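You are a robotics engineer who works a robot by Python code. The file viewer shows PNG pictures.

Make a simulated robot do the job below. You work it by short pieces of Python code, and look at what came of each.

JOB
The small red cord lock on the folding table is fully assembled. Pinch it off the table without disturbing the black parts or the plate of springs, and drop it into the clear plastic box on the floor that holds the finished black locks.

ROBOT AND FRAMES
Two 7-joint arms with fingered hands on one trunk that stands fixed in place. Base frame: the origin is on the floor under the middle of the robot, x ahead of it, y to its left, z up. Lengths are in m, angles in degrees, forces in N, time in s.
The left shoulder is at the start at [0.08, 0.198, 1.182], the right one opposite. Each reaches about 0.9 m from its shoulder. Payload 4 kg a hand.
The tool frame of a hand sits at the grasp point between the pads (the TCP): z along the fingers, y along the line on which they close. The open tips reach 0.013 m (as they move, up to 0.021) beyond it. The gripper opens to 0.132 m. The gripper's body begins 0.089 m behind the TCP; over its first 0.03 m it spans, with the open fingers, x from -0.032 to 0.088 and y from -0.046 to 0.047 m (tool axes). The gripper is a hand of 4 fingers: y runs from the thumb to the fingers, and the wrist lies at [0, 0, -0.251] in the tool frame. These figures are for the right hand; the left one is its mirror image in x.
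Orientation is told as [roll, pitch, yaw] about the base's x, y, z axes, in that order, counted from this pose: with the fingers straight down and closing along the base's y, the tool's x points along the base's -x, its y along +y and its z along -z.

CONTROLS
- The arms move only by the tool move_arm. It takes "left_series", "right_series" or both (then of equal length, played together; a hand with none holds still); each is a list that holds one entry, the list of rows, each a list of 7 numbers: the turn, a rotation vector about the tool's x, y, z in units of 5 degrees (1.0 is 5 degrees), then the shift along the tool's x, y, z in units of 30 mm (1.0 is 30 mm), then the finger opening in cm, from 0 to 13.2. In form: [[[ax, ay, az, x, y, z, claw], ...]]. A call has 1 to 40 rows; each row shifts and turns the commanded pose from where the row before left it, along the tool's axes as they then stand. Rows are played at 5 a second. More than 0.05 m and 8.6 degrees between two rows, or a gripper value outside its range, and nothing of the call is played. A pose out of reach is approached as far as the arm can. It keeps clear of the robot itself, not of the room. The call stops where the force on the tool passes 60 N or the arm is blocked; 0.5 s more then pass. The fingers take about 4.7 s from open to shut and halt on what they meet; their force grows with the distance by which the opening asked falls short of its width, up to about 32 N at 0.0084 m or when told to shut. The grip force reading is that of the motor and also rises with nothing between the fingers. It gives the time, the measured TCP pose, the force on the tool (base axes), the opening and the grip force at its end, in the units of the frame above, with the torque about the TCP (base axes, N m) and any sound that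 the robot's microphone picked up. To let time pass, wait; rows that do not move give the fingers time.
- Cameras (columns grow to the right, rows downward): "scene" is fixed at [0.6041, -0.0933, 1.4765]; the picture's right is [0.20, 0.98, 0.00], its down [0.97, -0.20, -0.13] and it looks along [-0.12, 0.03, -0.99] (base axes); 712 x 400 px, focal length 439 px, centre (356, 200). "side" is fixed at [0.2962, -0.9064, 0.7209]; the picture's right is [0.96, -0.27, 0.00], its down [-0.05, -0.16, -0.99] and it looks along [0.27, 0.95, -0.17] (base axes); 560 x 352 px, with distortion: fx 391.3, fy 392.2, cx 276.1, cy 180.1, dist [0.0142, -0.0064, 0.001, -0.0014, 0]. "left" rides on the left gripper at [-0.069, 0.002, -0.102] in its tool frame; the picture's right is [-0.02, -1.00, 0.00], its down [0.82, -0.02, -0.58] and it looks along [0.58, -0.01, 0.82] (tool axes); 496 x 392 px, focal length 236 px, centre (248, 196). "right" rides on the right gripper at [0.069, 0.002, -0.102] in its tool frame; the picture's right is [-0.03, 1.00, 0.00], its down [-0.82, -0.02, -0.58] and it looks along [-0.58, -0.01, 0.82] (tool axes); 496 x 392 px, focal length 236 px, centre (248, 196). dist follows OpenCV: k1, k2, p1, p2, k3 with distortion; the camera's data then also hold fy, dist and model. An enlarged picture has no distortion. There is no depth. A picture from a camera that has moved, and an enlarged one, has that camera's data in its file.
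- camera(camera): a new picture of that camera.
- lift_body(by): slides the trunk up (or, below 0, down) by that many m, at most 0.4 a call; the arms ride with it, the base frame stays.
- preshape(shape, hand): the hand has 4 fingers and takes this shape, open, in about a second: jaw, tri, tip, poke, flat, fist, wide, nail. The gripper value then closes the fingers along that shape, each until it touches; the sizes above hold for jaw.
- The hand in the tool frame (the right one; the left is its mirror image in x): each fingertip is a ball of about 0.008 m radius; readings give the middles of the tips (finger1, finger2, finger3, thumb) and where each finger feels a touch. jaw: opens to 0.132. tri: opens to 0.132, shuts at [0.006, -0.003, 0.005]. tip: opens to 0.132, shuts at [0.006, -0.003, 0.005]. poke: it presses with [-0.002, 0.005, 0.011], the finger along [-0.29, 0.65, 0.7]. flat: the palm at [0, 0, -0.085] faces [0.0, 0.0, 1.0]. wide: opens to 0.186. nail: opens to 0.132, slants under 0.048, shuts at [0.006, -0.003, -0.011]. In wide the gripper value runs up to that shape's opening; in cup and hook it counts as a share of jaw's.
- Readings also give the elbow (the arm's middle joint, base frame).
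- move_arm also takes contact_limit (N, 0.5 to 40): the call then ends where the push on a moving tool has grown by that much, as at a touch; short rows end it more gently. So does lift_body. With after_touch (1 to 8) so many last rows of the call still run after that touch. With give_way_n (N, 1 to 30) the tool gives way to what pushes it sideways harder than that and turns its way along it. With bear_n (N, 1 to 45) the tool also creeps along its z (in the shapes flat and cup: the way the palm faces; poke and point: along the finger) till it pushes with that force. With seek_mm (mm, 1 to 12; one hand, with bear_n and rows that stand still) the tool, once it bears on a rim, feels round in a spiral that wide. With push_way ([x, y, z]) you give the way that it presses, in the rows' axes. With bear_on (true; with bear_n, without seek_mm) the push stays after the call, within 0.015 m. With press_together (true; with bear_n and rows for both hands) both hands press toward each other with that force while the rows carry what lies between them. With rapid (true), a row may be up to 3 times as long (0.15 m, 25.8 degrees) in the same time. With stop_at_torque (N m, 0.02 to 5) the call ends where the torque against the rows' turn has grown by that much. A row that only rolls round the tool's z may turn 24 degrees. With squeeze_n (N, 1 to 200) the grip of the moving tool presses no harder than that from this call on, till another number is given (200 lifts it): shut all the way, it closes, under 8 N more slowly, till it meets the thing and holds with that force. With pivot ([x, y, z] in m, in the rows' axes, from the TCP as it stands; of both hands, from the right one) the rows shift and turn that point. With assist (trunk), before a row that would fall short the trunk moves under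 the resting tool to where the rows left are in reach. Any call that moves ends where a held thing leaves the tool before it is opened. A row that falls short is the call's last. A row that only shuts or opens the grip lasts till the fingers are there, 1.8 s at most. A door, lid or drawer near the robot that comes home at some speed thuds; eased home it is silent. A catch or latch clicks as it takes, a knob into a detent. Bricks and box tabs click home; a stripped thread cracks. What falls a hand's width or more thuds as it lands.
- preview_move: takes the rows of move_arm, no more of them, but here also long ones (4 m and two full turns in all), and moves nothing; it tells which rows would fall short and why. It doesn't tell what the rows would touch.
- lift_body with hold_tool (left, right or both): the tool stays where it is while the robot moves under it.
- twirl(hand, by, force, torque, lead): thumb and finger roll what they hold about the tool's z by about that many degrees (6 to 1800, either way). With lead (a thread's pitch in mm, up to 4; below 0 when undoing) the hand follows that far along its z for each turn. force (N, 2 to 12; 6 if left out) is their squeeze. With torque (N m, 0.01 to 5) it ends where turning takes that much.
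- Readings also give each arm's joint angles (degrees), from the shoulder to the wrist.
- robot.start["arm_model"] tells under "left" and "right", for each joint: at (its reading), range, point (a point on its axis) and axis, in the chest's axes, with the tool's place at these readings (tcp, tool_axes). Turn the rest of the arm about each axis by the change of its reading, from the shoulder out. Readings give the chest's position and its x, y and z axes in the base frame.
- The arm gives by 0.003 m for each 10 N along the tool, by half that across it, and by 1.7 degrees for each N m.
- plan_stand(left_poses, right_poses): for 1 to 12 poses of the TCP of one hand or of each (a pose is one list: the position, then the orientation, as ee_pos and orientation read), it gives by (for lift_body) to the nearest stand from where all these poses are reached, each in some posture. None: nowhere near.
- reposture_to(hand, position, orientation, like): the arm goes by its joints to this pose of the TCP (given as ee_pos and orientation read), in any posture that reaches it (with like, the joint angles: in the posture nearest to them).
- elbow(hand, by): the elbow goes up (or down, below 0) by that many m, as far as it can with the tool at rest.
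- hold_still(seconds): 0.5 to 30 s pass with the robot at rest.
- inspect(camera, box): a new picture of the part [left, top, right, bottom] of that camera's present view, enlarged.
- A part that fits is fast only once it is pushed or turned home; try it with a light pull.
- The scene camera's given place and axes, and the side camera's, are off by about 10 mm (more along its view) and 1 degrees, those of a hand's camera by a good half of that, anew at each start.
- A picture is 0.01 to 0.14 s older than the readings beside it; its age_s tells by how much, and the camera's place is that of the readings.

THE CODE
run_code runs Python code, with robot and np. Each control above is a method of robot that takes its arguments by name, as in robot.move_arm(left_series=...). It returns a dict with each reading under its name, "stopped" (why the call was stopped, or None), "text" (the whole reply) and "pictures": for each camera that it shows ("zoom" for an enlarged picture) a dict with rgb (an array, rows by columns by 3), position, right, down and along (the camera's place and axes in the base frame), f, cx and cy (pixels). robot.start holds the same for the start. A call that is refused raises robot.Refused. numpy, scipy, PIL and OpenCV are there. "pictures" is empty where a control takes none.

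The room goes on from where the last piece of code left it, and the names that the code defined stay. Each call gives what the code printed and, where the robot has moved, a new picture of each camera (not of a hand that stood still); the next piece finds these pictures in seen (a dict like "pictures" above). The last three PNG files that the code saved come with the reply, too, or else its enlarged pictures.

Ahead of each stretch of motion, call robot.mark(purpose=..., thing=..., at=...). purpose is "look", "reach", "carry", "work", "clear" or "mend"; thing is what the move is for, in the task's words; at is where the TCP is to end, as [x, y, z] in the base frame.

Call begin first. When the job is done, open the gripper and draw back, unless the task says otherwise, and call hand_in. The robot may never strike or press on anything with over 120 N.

Request:
begin()

```text
The code runs in /workdir/runs/start0.
t: 0.0
left_ee_pos: [0.3315, 0.2023, 0.8433]
left_orientation: [0.1, -0.1, 0.0]
left_wrist_force: [0.1, 0.4, 0.1]
left_wrist_torque: [0.02, -0.01, -0.01]
left_width: 0.1319
left_finger_force: 0.0
left_shape: jaw
left_fingertips: [[-0.0177, 0.0741, 0.0056], [0.0182, 0.0738, 0.0055], [0.0175, -0.0742, 0.005], [-0.0181, -0.0737, 0.0051]]
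left_joint angles: [1.2, -64.8, 95.1, 87.7, 73.4, -163.1, 162.2]
left_elbow: [0.0451, 0.1963, 0.9836]
right_ee_pos: [0.3055, -0.3833, 0.7343]
right_orientation: [0.0, 0.1, 0.0]
right_wrist_force: [0.3, 0.4, -0.1]
right_wrist_torque: [-0.02, 0.03, 0.02]
right_width: 0.1321
right_finger_force: 0.1
right_shape: jaw
right_fingertips: [[0.0183, 0.074, 0.0055], [-0.0177, 0.0745, 0.0044], [-0.018, -0.0732, 0.0053], [0.0175, -0.0736, 0.0045]]
right_joint angles: [39.5, -40.1, 63.7, 86.7, 56.0, -142.7, -73.5]
right_elbow: [0.0726, -0.1941, 0.9142]
trunk travel left (down, up): [-0.591, 0.249]
chest position: [0.0011, -0.0011, 1.1818]
chest axes: [[1.0, 0.0, -0.0006], [0.0, 1.0, 0.0002], [0.0006, -0.0002, 1.0]]
at 0 s; pictures: scene, right, left, side
```

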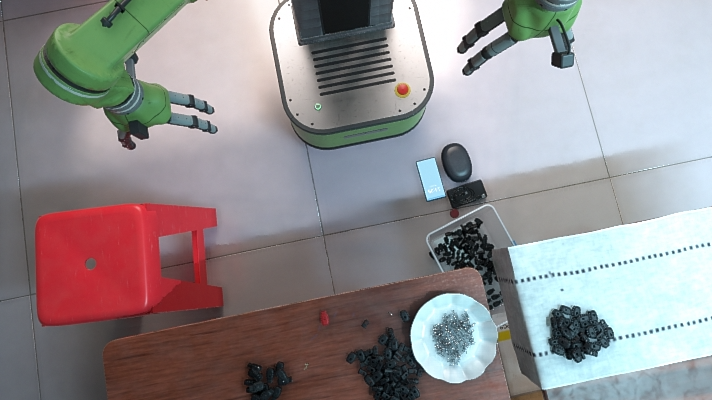

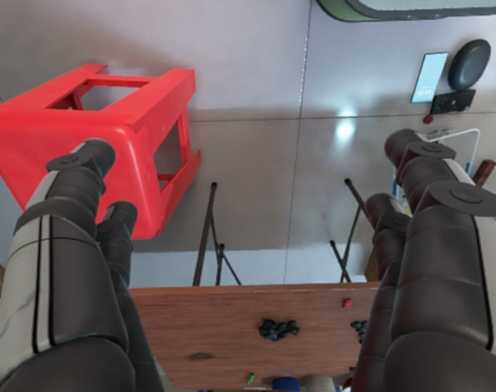

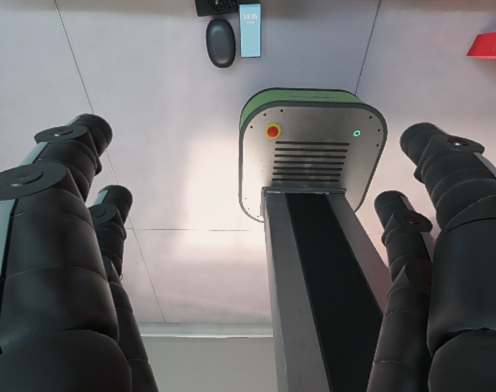

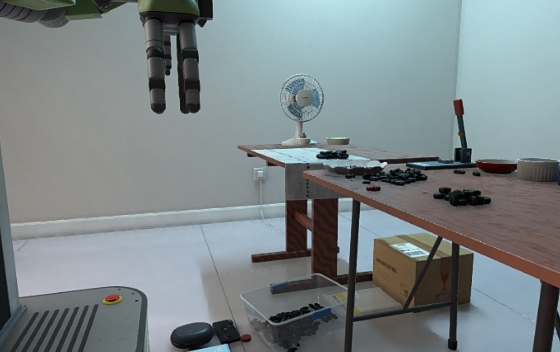

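```python
from PIL import Image
print(robot.start.keys())
for k,p in robot.start['pictures'].items():
    print(k,{a:b for a,b in p.items() if a!='rgb'})
print(robot.start['arm_model'])
z1=robot.inspect(camera='scene',box=[290,290,380,345])
z2=robot.inspect(camera='side',box=[335,155,425,210])
z3=robot.inspect(camera='scene',box=[400,180,560,350])
```

```text
dict_keys(['stopped', 'text', 't', 'left_ee_pos', 'left_orientation', 'left_wrist_force', 'left_wrist_torque', 'left_width', 'left_finger_force', 'left_shape', 'left_fingertips', 'left_joint angles', 'left_elbow', 'right_ee_pos', 'right_orientation', 'right_wrist_force', 'right_wrist_torque', 'right_width', 'right_finger_force', 'right_shape', 'right_fingertips', 'right_joint angles', 'right_elbow', 'trunk travel left (down, up)', 'chest position', 'chest axes', 'pictures', 'arm_model'])
scene {'position': array([ 0.6041, -0.0933,  1.4765]), 'right': array([0.1982, 0.9802, 0.    ]), 'down': array([ 0.9722, -0.1966, -0.1269]), 'along': array([-0.1243,  0.0251, -0.9919]), 'f': 438.7, 'cx': 356.0, 'cy': 200.0, 'age_s': 0.046}
right {'position': array([ 0.2352, -0.3816,  0.8365]), 'right': array([2.700e-02, 9.997e-01, 3.000e-04]), 'down': array([ 0.8163, -0.0222,  0.5772]), 'along': array([ 0.577 , -0.0153, -0.8166]), 'f': 236.5, 'cx': 248.0, 'cy': 196.0, 'age_s': 0.039}
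left {'position': array([0.4025, 0.2043, 0.9441]), 'right': array([ 0.0252, -0.9997, -0.0012]), 'down': array([-0.8178, -0.0213,  0.5751]), 'along': array([-0.5749, -0.0135, -0.8181]), 'f': 236.5, 'cx': 248.0, 'cy': 196.0, 'age_s': 0.047}
side {'position': array([ 0.2962, -0.9064,  0.7209]), 'right': array([ 0.9626, -0.2709,  0.    ]), 'down': array([-0.0451, -0.1604, -0.986 ]), 'along': array([ 0.2671,  0.9491, -0.1666]), 'f': 391.3, 'cx': 276.1, 'cy': 180.1, 'fy': 392.2, 'dist': array([ 0.0142, -0.0064,  0.001 , -0.0014,  0.    ]), 'model': 'radial', 'age_s': 0.041}
{'left': {'at': [1.22, -64.83, 95.11, 87.71, 73.41, -163.14, 162.19], 'range': [[-107.0, 107.0], [-66.0, 124.0], [-26.0, 95.0], [2.0, 147.0], [-164.0, 164.0], [-164.0, 164.0], [-172.0, 172.0]], 'point': [[0.0792, 0.1978, 0.1002], [0.0792, 0.1978, 0.0001], [-0.0727, 0.1946, -0.0714], [0.0432, 0.197, -0.1982], [0.1463, 0.1992, -0.1841], [0.3294, 0.2031, -0.0866], [0.3296, 0.2032, -0.1566]], 'axis': [[-0.0006, 0.0002, 1.0], [0.0213, -0.9998, 0.0003], [0.0213, -0.9998, 0.0003], [0.0213, -0.9998, 0.0003], [-0.8825, -0.019, -0.4699], [-0.826, -0.2648, 0.4976], [-0.0027, -0.0011, 1.0]], 'slides': [False, False, False, False, False, False, False], 'tcp': [0.3301, 0.2034, -0.338], 'tool_axes': [[-1.0, 0.0008, -0.0027], [0.0008, 1.0, 0.0011], [0.0027, 0.0011, -1.0]]}, 'right': {'at': [39.46, -40.12, 63.73, 86.68, 55.99, -142.73, -73.46], 'range': [[-107.0, 107.0], [-66.0, 124.0], [-26.0, 95.0], [2.0, 147.0], [-164.0, 164.0], [-164.0, 164.0], [-172.0, 172.0]], 'point': [[0.0792, -0.1972, 0.1003], [0.0792, -0.1972, 0.0002], [-0.0042, -0.1285, -0.1282], [0.0733, -0.1922, -0.2676], [0.1536, -0.2584, -0.2675], [0.3038, -0.382, -0.1955], [0.3039, -0.3821, -0.2655]], 'axis': [[0.0006, -0.0002, -1.0], [-0.6355, -0.7721, -0.0002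], [-0.6355, -0.7721, -0.0002], [-0.6355, -0.7721, -0.0002], [0.724, -0.596, 0.3473], [0.2469, -0.8304, -0.4995], [0.0006, -0.0007, -1.0]], 'slides': [False, False, False, False, False, False, False], 'tcp': [0.304, -0.3822, -0.4468], 'tool_axes': [[-1.0, -0.0001, -0.0006], [-0.0001, 1.0, -0.0007], [0.0006, -0.0007, -1.0]]}}
at 0 s; pictures: 002_zoom.png, 003_zoom.png, 004_zoom.png
```

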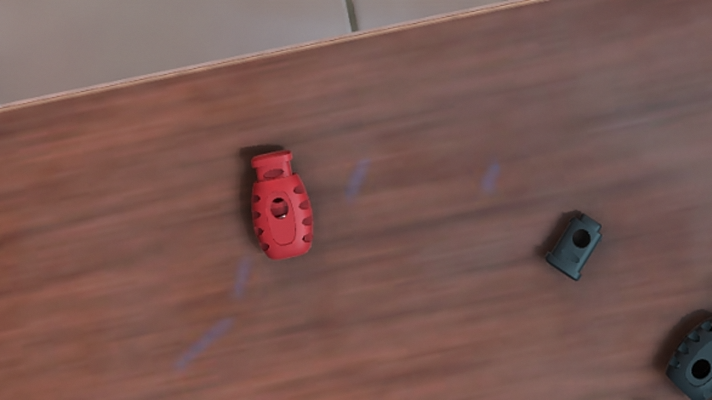

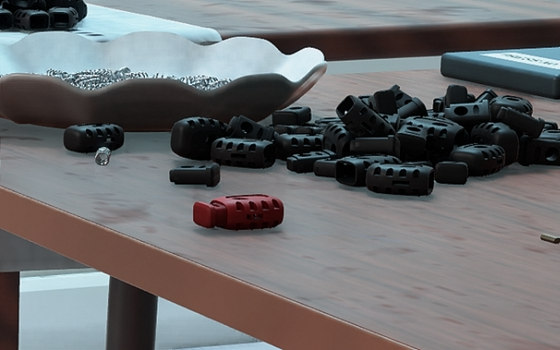

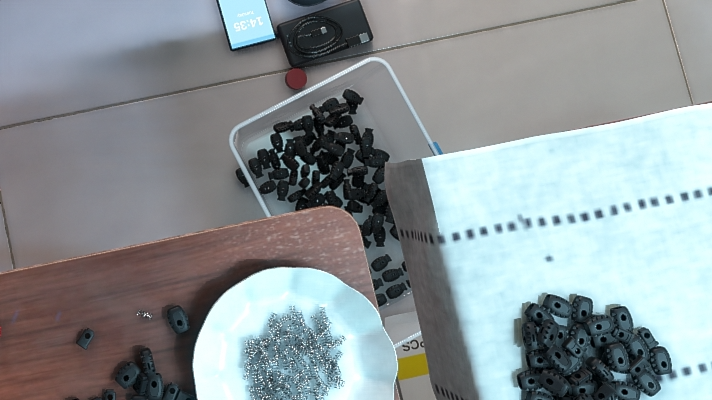

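```python
import cv2
def ray(p,u,v):
    if 'dist' in p:
        K=np.array([[p['f'],0,p['cx']],[0,p.get('fy',p['f']),p['cy']],[0,0,1]])
        x,y=cv2.undistortPoints(np.array([[[u,v]]],float),K,np.array(p['dist']))[0,0]
    else:
        x,y=(u-p['cx'])/p['f'],(v-p['cy'])/p['f']
    d=p['along']+x*p['right']+y*p['down']
    return np.array(p['position']),d/np.linalg.norm(d)
def tri(*rs):
    A=np.zeros((3,3));b=np.zeros(3)
    for o,d in rs:
        M=np.eye(3)-np.outer(d,d);A+=M;b+=M@o
    x=np.linalg.solve(A,b)
    return x.round(4),[round(float(np.linalg.norm(np.cross(x-o,d))),4) for o,d in rs]
def onz(p,u,v,z):
    o,d=ray(p,u,v);return (o+d*(z-o[2])/d[2]).round(4)
def proj(p,x):
    d=np.array(x)-p['position'];z=d@p['along']
    return np.array([p['cx']+p['f']*(d@p['right'])/z,p['cy']+p['f']*(d@p['down'])/z]).round(1)
S=robot.start['pictures']
Z1,Z2,Z3=[z['pictures']['zoom'] for z in (z1,z2,z3)]
print(tri(ray(Z1,281,208),ray(Z2,245,211)))
print(tri(ray(Z1,281,208),ray(Z2,245,211),ray(S['right'],347,303)))
z4=robot.inspect(camera='side',box=[220,250,380,350])
z5=robot.inspect(camera='right',box=[310,270,390,333])
z6=robot.inspect(camera='side',box=[225,120,405,235])
```

```text
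(array([ 0.7152, -0.1807,  0.5661]), [0.0009, 0.0009])
(array([ 0.7145, -0.1827,  0.5628]), [0.0022, 0.0039, 0.0045])
at 0 s; pictures: 005_zoom.png, 006_zoom.png, 007_zoom.png
```

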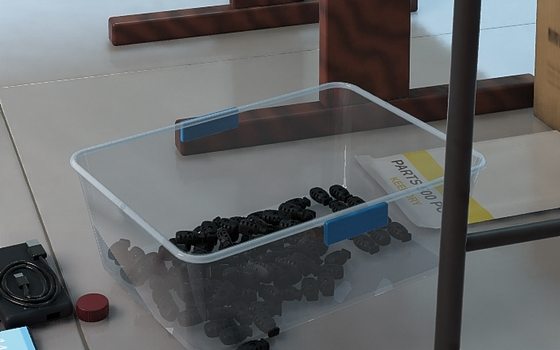

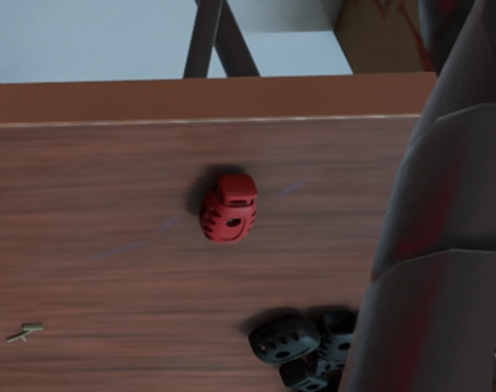

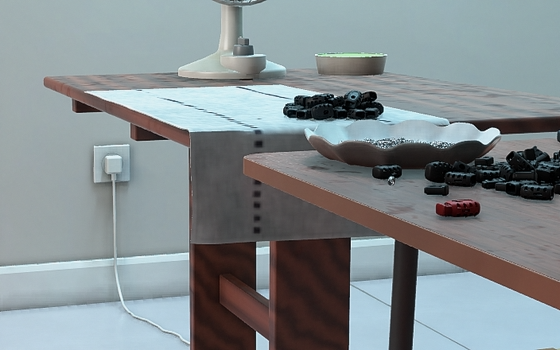

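```python
Z4,Z5,Z6=[z['pictures']['zoom'] for z in (z4,z5,z6)]
print('c -y -x',tri(ray(Z3,232,134),ray(Z4,188,260)))
print('c +y -x',tri(ray(Z3,380,59),ray(Z4,74,157)))
for uv in [(188,260),(74,157),(340,84),(486,160)]:
    print(uv,onz(Z4,*uv,0.12))
print('lock',tri(ray(Z1,281,208),ray(Z2,245,211),ray(Z5,229,210)))
print('lock',tri(ray(Z2,245,211),ray(Z5,229,210)),tri(ray(Z1,281,208),ray(Z5,229,210)))
print('table corner',tri(ray(Z3,345,211),ray(Z6,246,157)))
print('cloth corner',tri(ray(Z3,422,159),ray(Z6,190,131)))
for uv in [(0,108),(545,0)]: print('edge',onz(Z1,*uv,0.56))
for uv in [(0,273),(320,206),(358,228),(398,398)]: print('edge',onz(Z3,*uv,0.56))
for uv in [(271,153),(290,258),(253,212),(312,205)]: print('lock',onz(Z1,*uv,0.566))
print('black',onz(Z1,575,245,0.562))
print('plate',onz(S['scene'],411,338,0.58),onz(S['scene'],450,293,0.58))
```

```text
c -y -x (array([0.5867, 0.1381, 0.1014]), [0.0036, 0.0036])
c +y -x (array([0.5284, 0.3541, 0.1021]), [0.0033, 0.0033])
(188, 260) [0.5747 0.108  0.12  ]
(74, 157) [0.5187 0.3192 0.12  ]
(340, 84) [0.8307 0.4135 0.12  ]
(486, 160) [0.8984 0.2057 0.12  ]
lock (array([ 0.7147, -0.1829,  0.5634]), [0.0024, 0.0032, 0.0041])
lock (array([ 0.7103, -0.1882,  0.5657]), [0.0026, 0.0026]) (array([ 0.7163, -0.1827,  0.5585]), [0.002, 0.002])
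table corner (array([0.6778, 0.1443, 0.5573]), [0.0027, 0.0027])
cloth corner (array([0.6454, 0.216 , 0.5743]), [0.0035, 0.0035])
edge [ 0.6726 -0.253   0.56  ]
edge [ 0.6738 -0.097   0.56  ]
edge [ 0.6725 -0.1642  0.56  ]
edge [0.6716 0.1221 0.56  ]
edge [0.6967 0.1504 0.56  ]
edge [0.8434 0.1504 0.56  ]
lock [ 0.6992 -0.1802  0.566 ]
lock [ 0.7282 -0.1804  0.566 ]
lock [ 0.714  -0.1881  0.566 ]
lock [ 0.7154 -0.1716  0.566 ]
black [ 0.7411 -0.1022  0.562 ]
plate [ 0.7834 -0.0185  0.58  ] [0.7134 0.0769 0.58  ]
at 0 s; pictures: none, as the robot has not moved
```

```python
def ps(**k):
    try:
        r=robot.plan_stand(**k); return r['text']
    except robot.Refused as e: return 'REF '+str(e)
for p in [[0.715,-0.182,0.56,0,0,0],[0.715,-0.182,0.62,0,0,0],[0.715,-0.182,0.56,0,-8,0],[0.715,-0.182,0.56,0,-15,0]]:
    print('R',p,ps(right_poses=[p]))
for p in [[0.61,0.25,0.11,0,0,0],[0.61,0.25,0.11,0,-20,40],[0.61,0.25,0.11,0,-30,40],[0.61,0.25,0.11,0,-40,40],[0.61,0.25,0.11,0,-50,40],[0.63,0.24,0.11,0,-45,40]]:
    print('R',p,ps(right_poses=[p]))
for p in [[0.715,-0.182,0.56,0,-25,0],[0.715,-0.182,0.56,0,-35,0]]:
    print('L',p,ps(left_poses=[p]))
z7=robot.inspect(camera='side',box=[0,230,280,352])
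z8=robot.inspect(camera='scene',box=[250,0,610,200])
```

```text
R [0.715, -0.182, 0.56, 0, 0, 0] by: None
R [0.715, -0.182, 0.62, 0, 0, 0] by: None
R [0.715, -0.182, 0.56, 0, -8, 0] by: -0.3
R [0.715, -0.182, 0.56, 0, -15, 0] by: -0.3
R [0.61, 0.25, 0.11, 0, 0, 0] by: None
R [0.61, 0.25, 0.11, 0, -20, 40] by: None
R [0.61, 0.25, 0.11, 0, -30, 40] by: None
R [0.61, 0.25, 0.11, 0, -40, 40] by: None
R [0.61, 0.25, 0.11, 0, -50, 40] by: None
R [0.63, 0.24, 0.11, 0, -45, 40] by: None
L [0.715, -0.182, 0.56, 0, -25, 0] by: None
L [0.715, -0.182, 0.56, 0, -35, 0] by: None
at 0 s; pictures: scene, side, 020_zoom.png, 021_zoom.png
```

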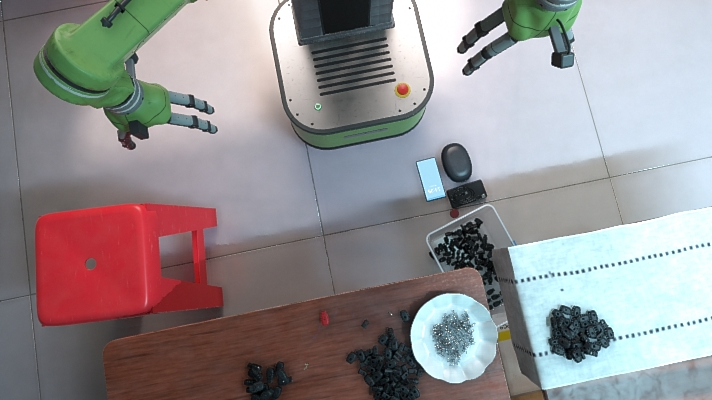

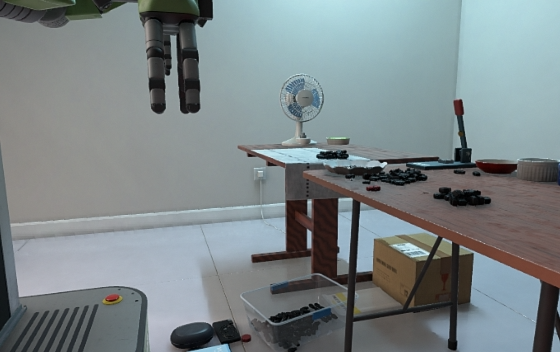

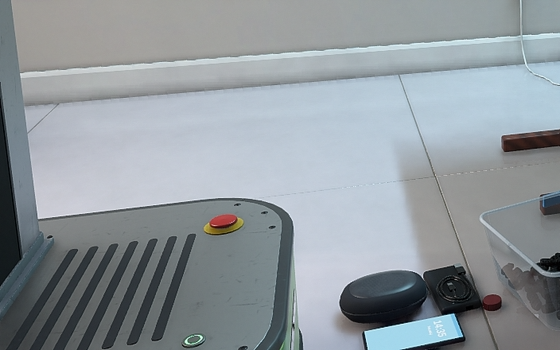

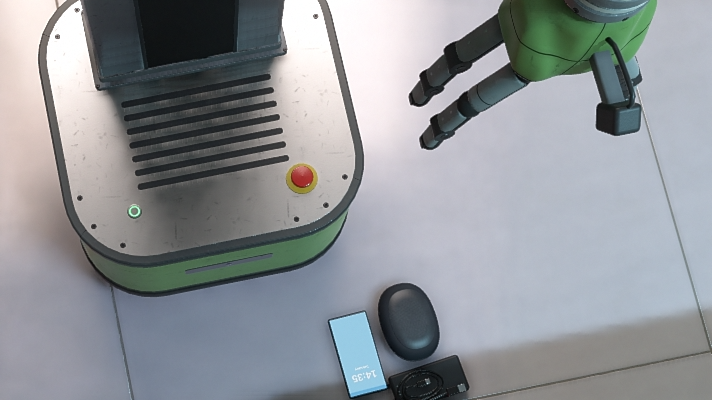

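```python
from scipy.spatial.transform import Rotation as Ro
from scipy.optimize import least_squares, minimize
AM=robot.start['arm_model']
R0=np.diag([-1.,1,-1])
def Rof(o): return Ro.from_euler('xyz',o,degrees=True).as_matrix()@R0
def oof(R): return Ro.from_matrix(R@R0).as_euler('xyz',degrees=True)
def fk(h,q,cz):
    m=AM[h];R=np.eye(3);t=np.zeros(3);pts=[]
    for i in range(7):
        p=np.array(m['point'][i]);a=np.array(m['axis'][i]);a=a/np.linalg.norm(a)
        pts.append(R@p+t)
        Ri=Ro.from_rotvec(a*np.radians(q[i]-m['at'][i])).as_matrix()
        t=R@(p-Ri@p)+t;R=R@Ri
    c=np.array([0.0011,-0.0011,cz])
    return R@np.array(m['tcp'])+t+c,R@np.array(m['tool_axes']).T,np.array(pts)+c
def ik(h,pos,R,cz,q0,w=1e-5):
    lo,hi=np.array(AM[h]['range']).T
    q0=np.clip(q0,lo+.01,hi-.01)
    def f(q):
        p,Rr,_=fk(h,q,cz)
        return np.r_[p-pos,0.2*Ro.from_matrix(Rr@R.T).as_rotvec(),w*(q-q0)]
    s=least_squares(f,q0,bounds=(lo,hi))
    return s.x,np.linalg.norm(s.fun[:6])
lo,hi=np.array(AM['right']['range']).T
s=minimize(lambda q:-np.linalg.norm(fk('right',q,0)[2][5]-fk('right',q,0)[2][1])*100,np.array(AM['right']['at']),bounds=list(zip(lo,hi)))
print('max wrist',-s.fun,s.x.round(1))
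sh=np.array([0.08,-0.198,0.592])
for p in [[0.61,0.25,0.11],[0.62,0.2,0.15],[0.62,0.22,0.15],[0.62,0.22,0.2],[0.63,0.24,0.2],[0.63,0.24,0.25],[0.65,0.26,0.25]]:
    d=np.array(p)-sh;print(p,np.linalg.norm(d).round(3),'pitch',-np.degrees(np.arccos(-d[2]/np.linalg.norm(d))).round(1),'yaw',np.degrees(np.arctan2(d[1],d[0])).round(1))
for z in [0.13,0.16,0.2,0.25]:
  for xy in [[0.62,0.21],[0.63,0.24]]:
    print(xy,z,[(pt,ps(right_poses=[xy+[z,0,pt,38]])) for pt in (-30,-40,-50,-60)])
for pt in (0,-2,-4,-6): print(pt,ps(right_poses=[[0.715,-0.182,0.57,0,pt,0]]))
print(ps(left_poses=[[0.62,0.26,0.11,0,-15,0]]))
```

```text
max wrist 64.67285142184427 [  39.5  -40.1  -12.1   18.8   56.  -142.7  -73.5]
[0.61, 0.25, 0.11] 0.845 pitch -55.2 yaw 40.2
[0.62, 0.2, 0.15] 0.803 pitch -56.6 yaw 36.4
[0.62, 0.22, 0.15] 0.813 pitch -57.1 yaw 37.7
[0.62, 0.22, 0.2] 0.787 pitch -60.1 yaw 37.7
[0.63, 0.24, 0.2] 0.805 pitch -60.9 yaw 38.5
[0.63, 0.24, 0.25] 0.782 pitch -64.1 yaw 38.5
[0.65, 0.26, 0.25] 0.807 pitch -64.9 yaw 38.8
[0.62, 0.21] 0.13 [(-30, 'by: None'), (-40, 'by: None'), (-50, 'by: None'), (-60, 'by: None')]
[0.63, 0.24] 0.13 [(-30, 'by: None'), (-40, 'by: None'), (-50, 'by: None'), (-60, 'by: None')]
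[0.62, 0.21] 0.16 [(-30, 'by: None'), (-40, 'by: -0.5'), (-50, 'by: -0.5'), (-60, 'by: -0.5')]
[0.63, 0.24] 0.16 [(-30, 'by: None'), (-40, 'by: None'), (-50, 'by: None'), (-60, 'by: None')]
[0.62, 0.21] 0.2 [(-30, 'by: -0.5'), (-40, 'by: -0.5'), (-50, 'by: -0.5'), (-60, 'by: -0.5')]
[0.63, 0.24] 0.2 [(-30, 'by: None'), (-40, 'by: -0.5'), (-50, 'by: -0.5'), (-60, 'by: -0.5')]
[0.62, 0.21] 0.25 [(-30, 'by: -0.5'), (-40, 'by: -0.5'), (-50, 'by: -0.5'), (-60, 'by: -0.5')]
[0.63, 0.24] 0.25 [(-30, 'by: None'), (-40, 'by: -0.5'), (-50, 'by: -0.5'), (-60, 'by: -0.5')]
0 by: None
-2 by: None
-4 by: None
-6 by: -0.3
by: -0.5
at 0 s; pictures: scene, side
```

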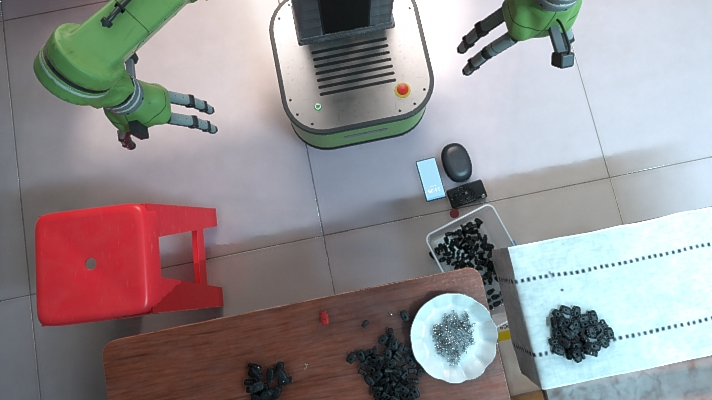

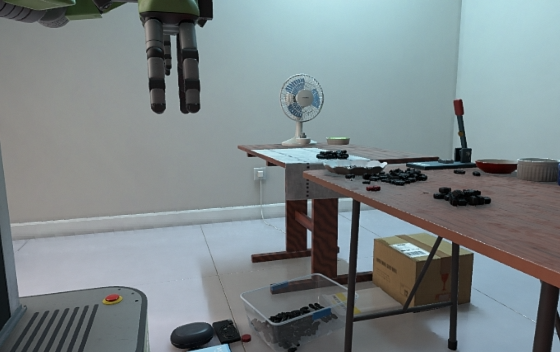

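```python
Z7,Z8=[z['pictures']['zoom'] for z in (z7,z8)]
print('estop',tri(ray(Z7,223,220),ray(Z8,302,176)),'btn',tri(ray(Z7,193,340),ray(Z8,134,211)))
zb=tri(ray(Z7,193,340),ray(Z8,134,211))[0][2]
for uv in [(200,250),(345,205),(362,150),(60,190)]: print('base',onz(Z8,*uv,zb))
print('stool',tri(ray(S['scene'],138,206),ray(S['right'],112,124)),tri(ray(S['scene'],150,310),ray(S['right'],150,236)))
for uv in [(356,205),(348,350)]:
    o,d=ray(S['side'],*uv)
    print('leg',[(o+d*(x-o[0])/d[0]).round(3) for x in (0.69,0.72)])
print('leg foot',onz(S['right'],347,181,0.01),onz(S['right'],214,184,0.01))
q=np.array(AM['right']['at'])
for pos,o,cz in [([0.5,-0.25,0.72],[0,-3,0],1.182),([0.63,-0.19,0.70],[0,-6,0],1.182),([0.63,-0.19,0.70],[0,-6,0],0.86),([0.715,-0.182,0.62],[0,-6,0],0.86),([0.72,-0.182,0.56],[0,-6,0],0.86),([0.72,-0.182,0.56],[0,-4,0],0.86),([0.56,-0.05,0.62],[0,-20,15],0.86),([0.54,0.16,0.42],[0,-35,38],0.86),([0.63,0.235,0.125],[0,-40,38],0.61),([0.63,0.235,0.125],[0,-35,38],0.61)]:
    q,e=ik('right',np.array(pos),Rof(o),cz,q);pts=fk('right',q,cz)[2]
    print(pos,o,cz,q.round(0),round(e,4),'wrist d',np.linalg.norm(pts[5]-pts[1]).round(3),'elbow',pts[3].round(3))
```

```text
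estop (array([0.1502, 0.1369, 0.2464]), [0.0059, 0.0059]) btn (array([ 0.1509, -0.1169,  0.238 ]), [0.0056, 0.0056])
base [ 0.2345 -0.033   0.238 ]
base [0.2098 0.191  0.238 ]
base [0.1316 0.2344 0.238 ]
base [ 0.1034 -0.2186  0.238 ]
stool (array([ 0.3726, -0.6148,  0.4042]), [0.0185, 0.0185]) (array([ 0.6292, -0.6077,  0.4289]), [0.0169, 0.0169])
leg [array([ 0.69 , -0.151,  0.525]), array([ 0.72 , -0.094,  0.51 ])]
leg [array([ 0.69 , -0.136,  0.171]), array([ 0.72 , -0.077,  0.129])]
leg foot [0.755  0.0104 0.01  ] [ 0.7547 -0.5359  0.01  ]
[0.5, -0.25, 0.72] [0, -3, 0] 1.182 [   7.  -12.   54.   64.   47. -130.  -50.] 0.0 wrist d 0.461 elbow [ 0.186 -0.212  0.919]
[0.63, -0.19, 0.7] [0, -6, 0] 1.182 [  -1.   21.   32.   43.   35. -109.  -54.] 0.0 wrist d 0.573 elbow [ 0.297 -0.195  0.954]
[0.63, -0.19, 0.7] [0, -6, 0] 0.86 [  -1.   38.   78.    2.   60. -148.  -29.] 0.0 wrist d 0.531 elbow [ 0.319 -0.195  0.835]
[0.715, -0.182, 0.62] [0, -6, 0] 0.86 [  -2.   57.   38.   11.   44. -125.  -45.] 0.0 wrist d 0.609 elbow [ 0.386 -0.19   0.82 ]
[0.72, -0.182, 0.56] [0, -6, 0] 0.86 [  -2.   55.   31.   15.   39. -117.  -49.] 0.0 wrist d 0.616 elbow [ 0.387 -0.19   0.788]
[0.72, -0.182, 0.56] [0, -4, 0] 0.86 [  -2.   60.   26.   13.   39. -116.  -50.] 0.0 wrist d 0.624 elbow [ 0.396 -0.19   0.8  ]
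[0.56, -0.05, 0.62] [0, -20, 15] 0.86 [ -18.   -4.   80.   54.   55. -142.  -32.] 0.0 wrist d 0.416 elbow [ 0.232 -0.15   0.688]
[0.54, 0.16, 0.42] [0, -35, 38] 0.86 [-38.  -4.  49.  56.  22. -79. -68.] 0.0 wrist d 0.497 elbow [ 0.185 -0.117  0.6  ]
[0.63, 0.235, 0.125] [0, -40, 38] 0.61 [-38.  31.  20.  32.  13. -50. -76.] 0.0 wrist d 0.613 elbow [ 0.268 -0.05   0.389]
[0.63, 0.235, 0.125] [0, -35, 38] 0.61 [-38.  37.  18.  27.  14. -55. -75.] 0.0 wrist d 0.622 elbow [ 0.283 -0.038  0.408]
at 0 s; pictures: none, as the robot has not moved
```

```python
from scipy.spatial.transform import Slerp
from scipy.interpolate import CubicSpline, PchipInterpolator
def rows_from(poses,claws):
    rows=[]
    for (p0,Ra),(p1,Rb),c in zip(poses[:-1],poses[1:],claws):
        rv=Ro.from_matrix(Ra.T@Rb).as_rotvec(degrees=True)/5
        sh=Ra.T@(p1-p0)/0.03
        rows.append([float(x) for x in np.r_[rv,sh,c]])
    return rows
def path(st,h,wps,n,ease=True):
    P=np.array([st[h+'_ee_pos']]+[w[:3] for w in wps],float)
    O=np.array([st[h+'_orientation']]+[w[3:] for w in wps],float)
    s=np.r_[0,np.cumsum(np.linalg.norm(np.diff(P,axis=0),axis=1)+1e-6)];s/=s[-1]
    t=np.linspace(0,1,n+1)
    if ease: t=0.35*t+0.65*(3*t**2-2*t**3)
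    fp=PchipInterpolator(s,P);fo=PchipInterpolator(s,O)
    return [(fp(x),Rof(fo(x))) for x in t]
def show(r,h='right'):
    print('t',r['t'],'stopped',r['stopped'])
    for k in ['ee_pos','orientation','wrist_force','width','finger_force','fingertips','joint angles','elbow']: print(' ',k,r[h+'_'+k])
    print('  chest',r['chest position'])
robot.mark(purpose='reach',thing='red cord lock',at=[0.715,-0.182,0.565])
st=robot.preshape(shape='nail',hand='right');show(st)
pp=path(st,'right',[[0.645,-0.185,0.68,0,-5,0]],16)
rows=rows_from(pp,np.linspace(13.2,3.0,17)[1:])
print(robot.preview_move(right_series=[rows])['text'])
```

```text
t 0.9 stopped None
  ee_pos [0.3054, -0.3835, 0.7344]
  orientation [0.0, 0.2, 0.0]
  wrist_force [-0.2, 0.3, -0.6]
  width 0.1321
  finger_force 0.1
  fingertips [[0.0183, 0.074, 0.0055], [-0.0177, 0.0745, 0.0044], [-0.018, -0.0732, 0.0053], [0.0175, -0.0736, 0.0045]]
  joint angles [39.5, -40.1, 63.8, 86.6, 56.0, -142.8, -73.4]
  elbow [0.0742, -0.1928, 0.9116]
  chest [0.001, -0.0011, 1.1818]
every row is in reach
right fingertips at the last pose, as now bent (base frame): [[0.627, -0.11, 0.675], [0.662, -0.11, 0.678], [0.662, -0.258, 0.678], [0.627, -0.258, 0.675]]
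at 1 s; pictures: scene, side
```

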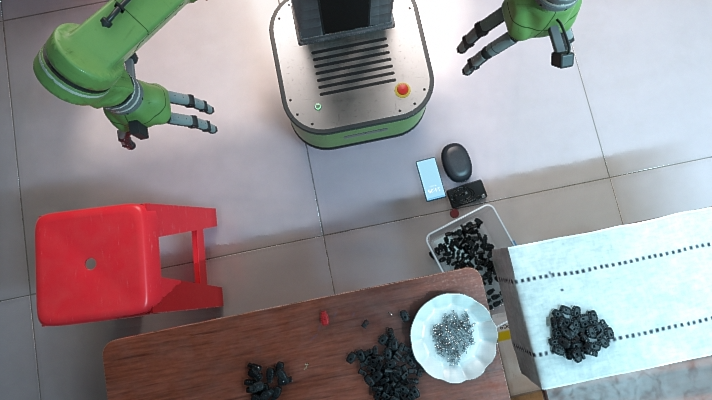

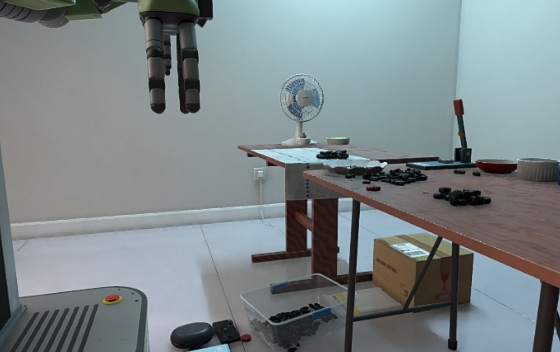

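```python
pp=path(st,'right',[[0.65,-0.185,0.665,0,-5,0]],18)
rows=rows_from(pp,np.linspace(13.2,3.0,19)[1:])
pv=robot.preview_move(right_series=[rows])['text'];print(pv)
assert pv.startswith('every')
st=robot.move_arm(right_series=[rows]);show(st)
```

```text
every row is in reach
right fingertips at the last pose, as now bent (base frame): [[0.632, -0.11, 0.66], [0.668, -0.11, 0.663], [0.668, -0.258, 0.663], [0.632, -0.258, 0.66]]
t 5.4 stopped None
  ee_pos [0.648, -0.1837, 0.6672]
  orientation [0.0, -4.9, -0.3]
  wrist_force [-0.4, -0.3, -0.4]
  width 0.0276
  finger_force 0.0
  fingertips [[0.0177, 0.0235, -0.0113], [-0.0182, 0.0231, -0.0105], [-0.0188, -0.0233, -0.0108], [0.0181, -0.0226, -0.0106]]
  joint angles [-1.4, 29.9, 25.1, 32.0, 30.0, -98.5, -58.2]
  elbow [0.3204, -0.191, 0.9699]
  chest [0.001, 0.0012, 1.1823]
at 5 s; pictures: scene, right, side
```

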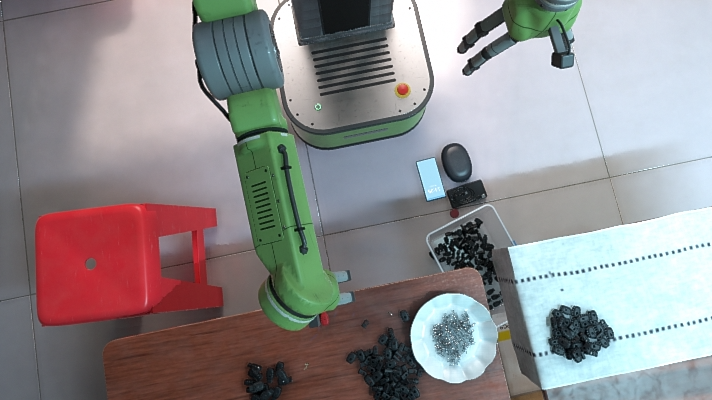

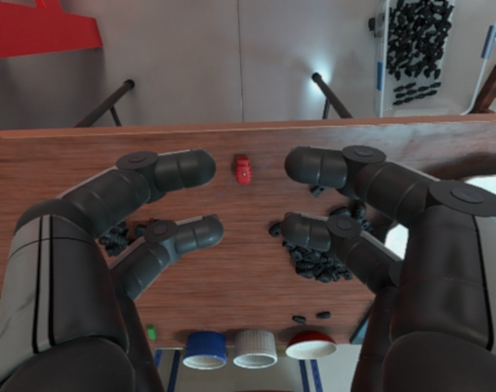

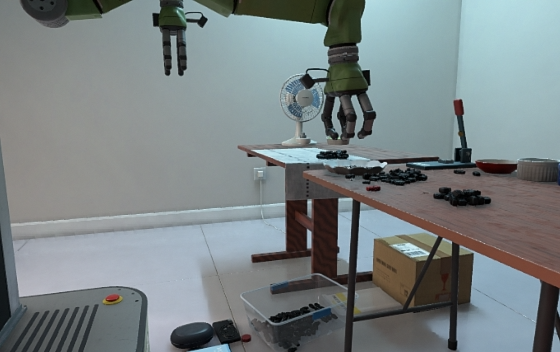

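```python
A=dict(seen);stA=st
a1=robot.inspect(camera='right',box=[203,137,285,202])['pictures']['zoom']
a2=robot.inspect(camera='side',box=[290,105,440,199])['pictures']['zoom']
a3=robot.inspect(camera='right',box=[340,0,496,123])['pictures']['zoom']
def red(p,box=None):
    im=p['rgb'].astype(float);m=(im[...,0]>1.9*im[...,1])&(im[...,0]>1.6*im[...,2])&(im[...,0]>45)
    m=cv2.morphologyEx(m.astype(np.uint8),cv2.MORPH_CLOSE,np.ones((7,7),np.uint8))
    cs,_=cv2.findContours(m,cv2.RETR_EXTERNAL,cv2.CHAIN_APPROX_NONE);c=max(cs,key=cv2.contourArea)
    M=cv2.moments(c);return (M['m10']/M['m00'],M['m01']/M['m00']),cv2.boundingRect(c),cv2.minAreaRect(c)
for p in (Z1,Z2,Z5,a1): print(red(p))
print(tri(ray(a1,*red(a1)[0]),ray(Z5,*red(Z5)[0])))
print(tri(*[ray(p,*red(p)[0]) for p in (Z1,Z5,a1)],ray(Z2,242,211)))
```

```text
((279.4635314609188, 206.41603682622622), (250, 150, 63, 110), ((279.09613037109375, 203.98077392578125), (108.64834594726562, 61.38435363769531), 78.69007110595703))
((237.67151767151768, 209.14612414612415), (193, 195, 90, 33), ((237.53570556640625, 209.30084228515625), (27.720834732055664, 89.32267761230469), 83.23382568359375))
((230.52279228287992, 209.26772564055747), (200, 174, 57, 69), ((231.3467254638672, 208.17152404785156), (49.467308044433594, 74.24368286132812), 19.98310661315918))
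((243.545187378717, 201.0455294949019), (193, 104, 104, 184), ((244.5, 195.5), (183.0, 103.0), 90.0))
(array([ 0.7019, -0.1897,  0.567 ]), [0.0004, 0.0004])
(array([ 0.7108, -0.1857,  0.5633]), [0.006, 0.0013, 0.0069, 0.0043])
at 5 s; pictures: 067_zoom.png, 068_zoom.png, 069_zoom.png
```

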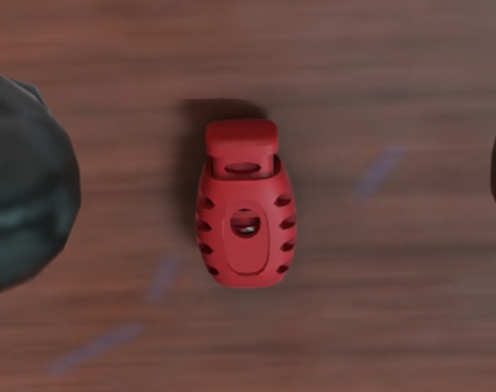

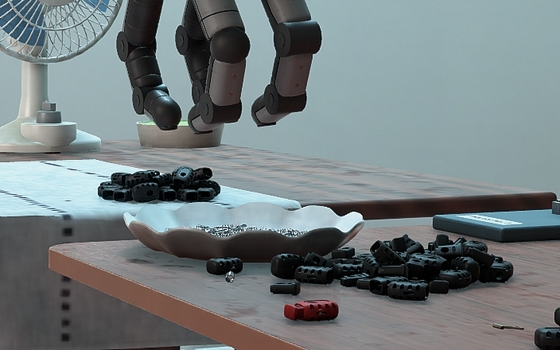

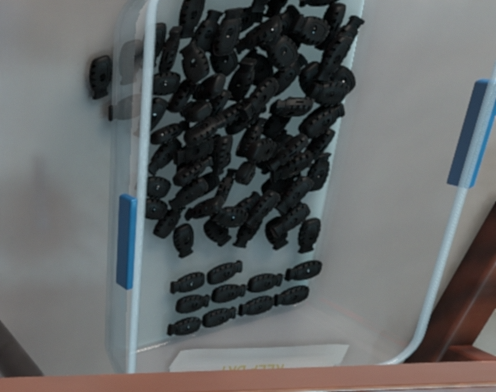

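```python
robot.mark(purpose='reach',thing='red cord lock',at=[0.729,-0.187,0.558])
st=robot.lift_body(by=-0.30,hold_tool='right');show(st);print(st['text'][:400])
if st['stopped'] is None and st['chest position'][2]<0.9:
    Rg=Rof([0,-6,0]);pin=np.array([0.018,0.0,-0.011])
    tcp=np.array([0.710,-0.187,0.597])-Rg@pin;print(tcp)
    pp=path(st,'right',[list(tcp)+[0,-6,0]],8)
    rows=rows_from(pp,[3.0]*8)
    pv=robot.preview_move(right_series=[rows])['text'];print(pv)
    if pv.startswith('every'):
        st=robot.move_arm(right_series=[rows]);show(st)
```

```text
t 9.9 stopped None
  ee_pos [0.6473, -0.1831, 0.6684]
  orientation [0.0, -4.9, -0.3]
  wrist_force [-0.2, -0.4, -0.4]
  width 0.0275
  finger_force 0.0
  fingertips [[0.0177, 0.0235, -0.0113], [-0.0182, 0.0231, -0.0105], [-0.0188, -0.0233, -0.0108], [0.0181, -0.0226, -0.0106]]
  joint angles [-1.5, 26.3, 34.8, 41.1, 40.8, -119.9, -47.5]
  elbow [0.3198, -0.1896, 0.8907]
  chest [0.0008, 0.001, 1.0908]
t: 9.9
left_ee_pos: [0.3323, 0.2028, 0.7363]
left_orientation: [0.1, 0.0, 0.0]
left_wrist_force: [-0.4, -0.2, 0.8]
left_wrist_torque: [-0.03, 0.0, -0.01]
left_width: 0.1319
left_finger_force: 0.0
left_shape: jaw
left_fingertips: [[-0.0177, 0.0741, 0.0056], [0.0182, 0.0738, 0.0055], [0.0175, -0.0742, 0.005], [-0.0181, -0.0737, 0.0051]]
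left_joint angles: [1.3, -61.0, 88.7, 90.4, 73.5, -163.3, 162.3
at 10 s; pictures: scene, left, side
```

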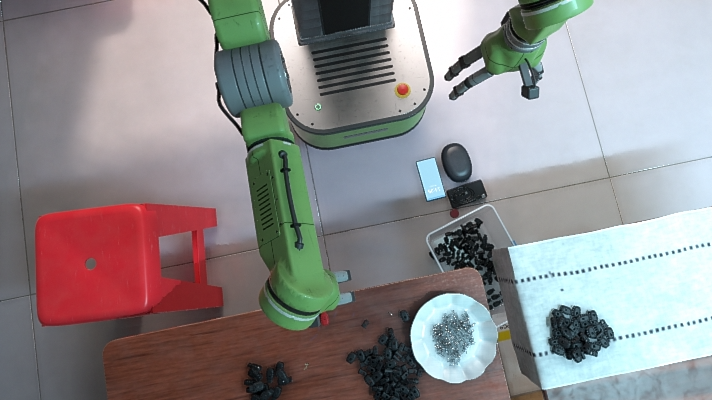

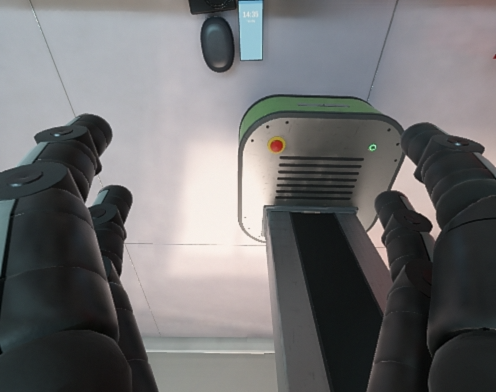

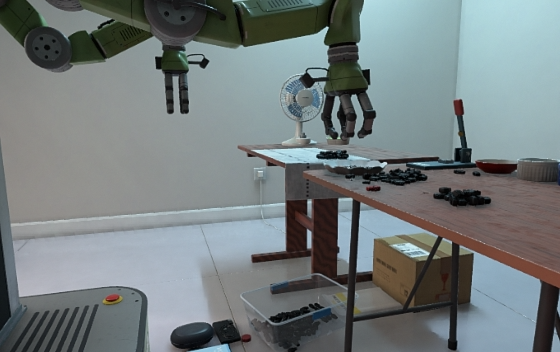

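```python
print(st['text'])
```

```text
t: 9.9
left_ee_pos: [0.3323, 0.2028, 0.7363]
left_orientation: [0.1, 0.0, 0.0]
left_wrist_force: [-0.4, -0.2, 0.8]
left_wrist_torque: [-0.03, 0.0, -0.01]
left_width: 0.1319
left_finger_force: 0.0
left_shape: jaw
left_fingertips: [[-0.0177, 0.0741, 0.0056], [0.0182, 0.0738, 0.0055], [0.0175, -0.0742, 0.005], [-0.0181, -0.0737, 0.0051]]
left_joint angles: [1.3, -61.0, 88.7, 90.4, 73.5, -163.3, 162.3]
left_elbow: [0.0408, 0.1954, 0.877]
right_ee_pos: [0.6473, -0.1831, 0.6684]
right_orientation: [0.0, -4.9, -0.3]
right_wrist_force: [-0.2, -0.4, -0.4]
right_wrist_torque: [0.01, 0.02, 0.03]
right_width: 0.0275
right_finger_force: 0.0
right_shape: nail
right_fingertips: [[0.0177, 0.0235, -0.0113], [-0.0182, 0.0231, -0.0105], [-0.0188, -0.0233, -0.0108], [0.0181, -0.0226, -0.0106]]
right_joint angles: [-1.5, 26.3, 34.8, 41.1, 40.8, -119.9, -47.5]
right_elbow: [0.3198, -0.1896, 0.8907]
right hand out of reach, approached as far as the arm can: row 1
trunk travel left (down, up): [-0.5, 0.34]
chest position: [0.0008, 0.001, 1.0908]
chest axes: [[1.0, 0.0, -0.002], [0.0, 1.0, 0.0], [0.002, 0.0, 1.0]]
at 10 s; pictures: none, as the robot has not moved
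```

```python
st=robot.lift_body(by=-0.20,hold_tool='right');show(st);print(st['text'][-330:])
```

```text
t 13.7 stopped None
  ee_pos [0.6478, -0.1828, 0.6682]
  orientation [0.0, -4.9, -0.3]
  wrist_force [0.0, -0.2, 0.5]
  width 0.0275
  finger_force 0.1
  fingertips [[0.0177, 0.0235, -0.0113], [-0.0182, 0.0231, -0.0105], [-0.0188, -0.0233, -0.0108], [0.0181, -0.0226, -0.0106]]
  joint angles [-1.5, 27.3, 42.7, 41.3, 50.3, -135.0, -38.0]
  elbow [0.3252, -0.1913, 0.8449]
  chest [0.0022, 0.0011, 1.0163]
ght_joint angles: [-1.5, 27.3, 42.7, 41.3, 50.3, -135.0, -38.0]
right_elbow: [0.3252, -0.1913, 0.8449]
right hand out of reach, approached as far as the arm can: row 1
trunk travel left (down, up): [-0.425, 0.415]
chest position: [0.0022, 0.0011, 1.0163]
chest axes: [[1.0, 0.0, -0.002], [0.0, 1.0, -0.0001], [0.002, 0.0001, 1.0]]
at 14 s; pictures: scene, left, side
```

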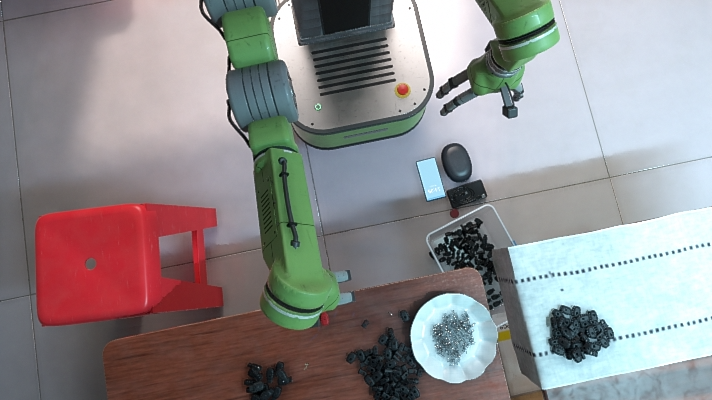

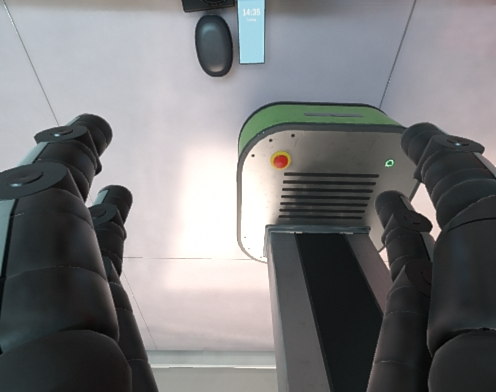

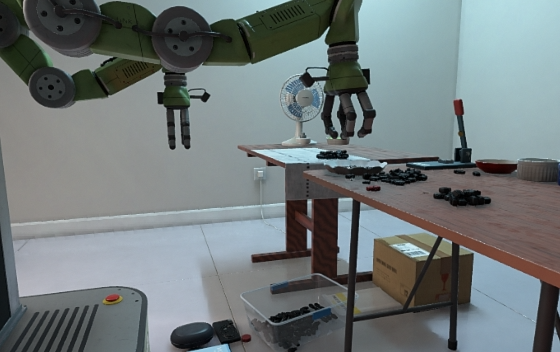

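```python
pin=np.array([0.018,0.0,-0.011])
for pt in (-6,-7,-8,-10):
  for x in (0.728,0.738):
    pp=path(st,'right',[[x,-0.187,0.668,0,pt,0]],6)
    pp+= [(pp[-1][0]-np.array([0,0,0.01*i]),pp[-1][1]) for i in range(1,6)]
    print(pt,x,robot.preview_move(right_series=[rows_from(pp,[3.0]*11)])['text'][:150].split('\n')[0])
```

```text
-6 0.728 every row is in reach
-6 0.738 every row is in reach
-7 0.728 every row is in reach
-7 0.738 every row is in reach
-8 0.728 every row is in reach
-8 0.738 every row is in reach
-10 0.728 every row is in reach
-10 0.738 every row is in reach
at 14 s; pictures: scene, side
```

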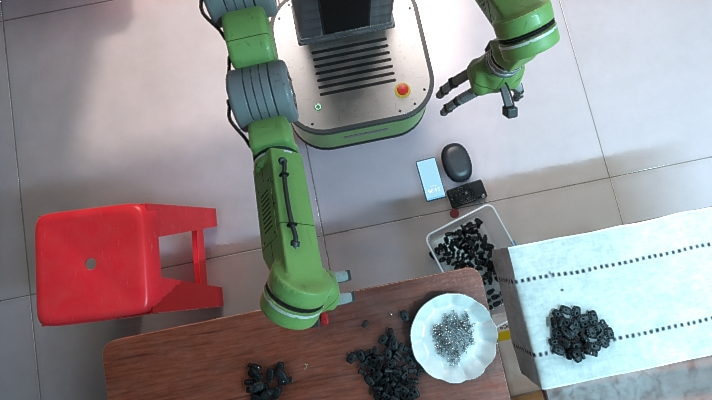

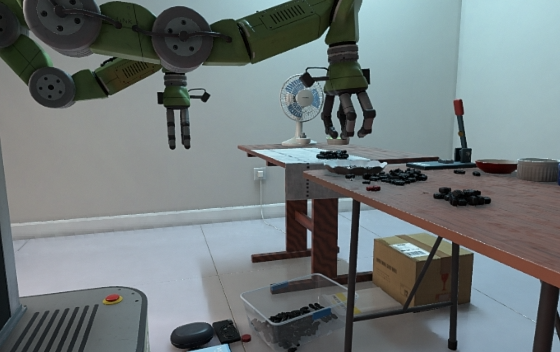

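```python
pp=path(st,'right',[[0.728,-0.187,0.668,0,-7,0]],7)
st=robot.move_arm(right_series=[rows_from(pp,[3.0]*7)]);show(st)
stB=st;B=robot.camera(camera='right')['pictures']['right']
u,v=proj(B,[0.708,-0.187,0.565]);u,v=int(u),int(v)
b1=robot.inspect(camera='right',box=[u-41,v-32,u+41,v+33])['pictures']['zoom']
st=robot.lift_body(by=-0.075);show(st)
stC=st;C=robot.camera(camera='right')['pictures']['right']
c1=robot.inspect(camera='right',box=[170,80,330,206])['pictures']['zoom']
c2=robot.inspect(camera='side',box=[330,145,424,204])['pictures']['zoom']
```

```text
t 15.6 stopped None
  ee_pos [0.7274, -0.1887, 0.6688]
  orientation [-0.1, -7.0, -0.1]
  wrist_force [0.6, 0.8, 0.0]
  width 0.0275
  finger_force 0.2
  fingertips [[0.0177, 0.0235, -0.0113], [-0.0182, 0.0231, -0.0105], [-0.0188, -0.0233, -0.0108], [0.0181, -0.0226, -0.0106]]
  joint angles [-0.9, 54.5, 17.5, 28.3, 37.5, -114.1, -51.4]
  elbow [0.3872, -0.1934, 0.9004]
  chest [0.0026, 0.001, 1.0163]
t 17.0 stopped None
  ee_pos [0.7281, -0.1881, 0.5946]
  orientation [-0.1, -7.1, -0.1]
  wrist_force [0.5, -0.4, 0.1]
  width 0.0275
  finger_force 0.3
  fingertips [[0.0177, 0.0235, -0.0113], [-0.0182, 0.0231, -0.0105], [-0.0188, -0.0233, -0.0108], [0.0181, -0.0226, -0.0106]]
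  joint angles [-0.9, 54.8, 16.1, 29.8, 37.6, -114.4, -51.2]
  elbow [0.388, -0.1931, 0.8248]
  chest [0.002, -0.001, 0.9426]
at 17 s; pictures: scene, right, left, side, 085_zoom.png, 088_zoom.png, 089_zoom.png
```

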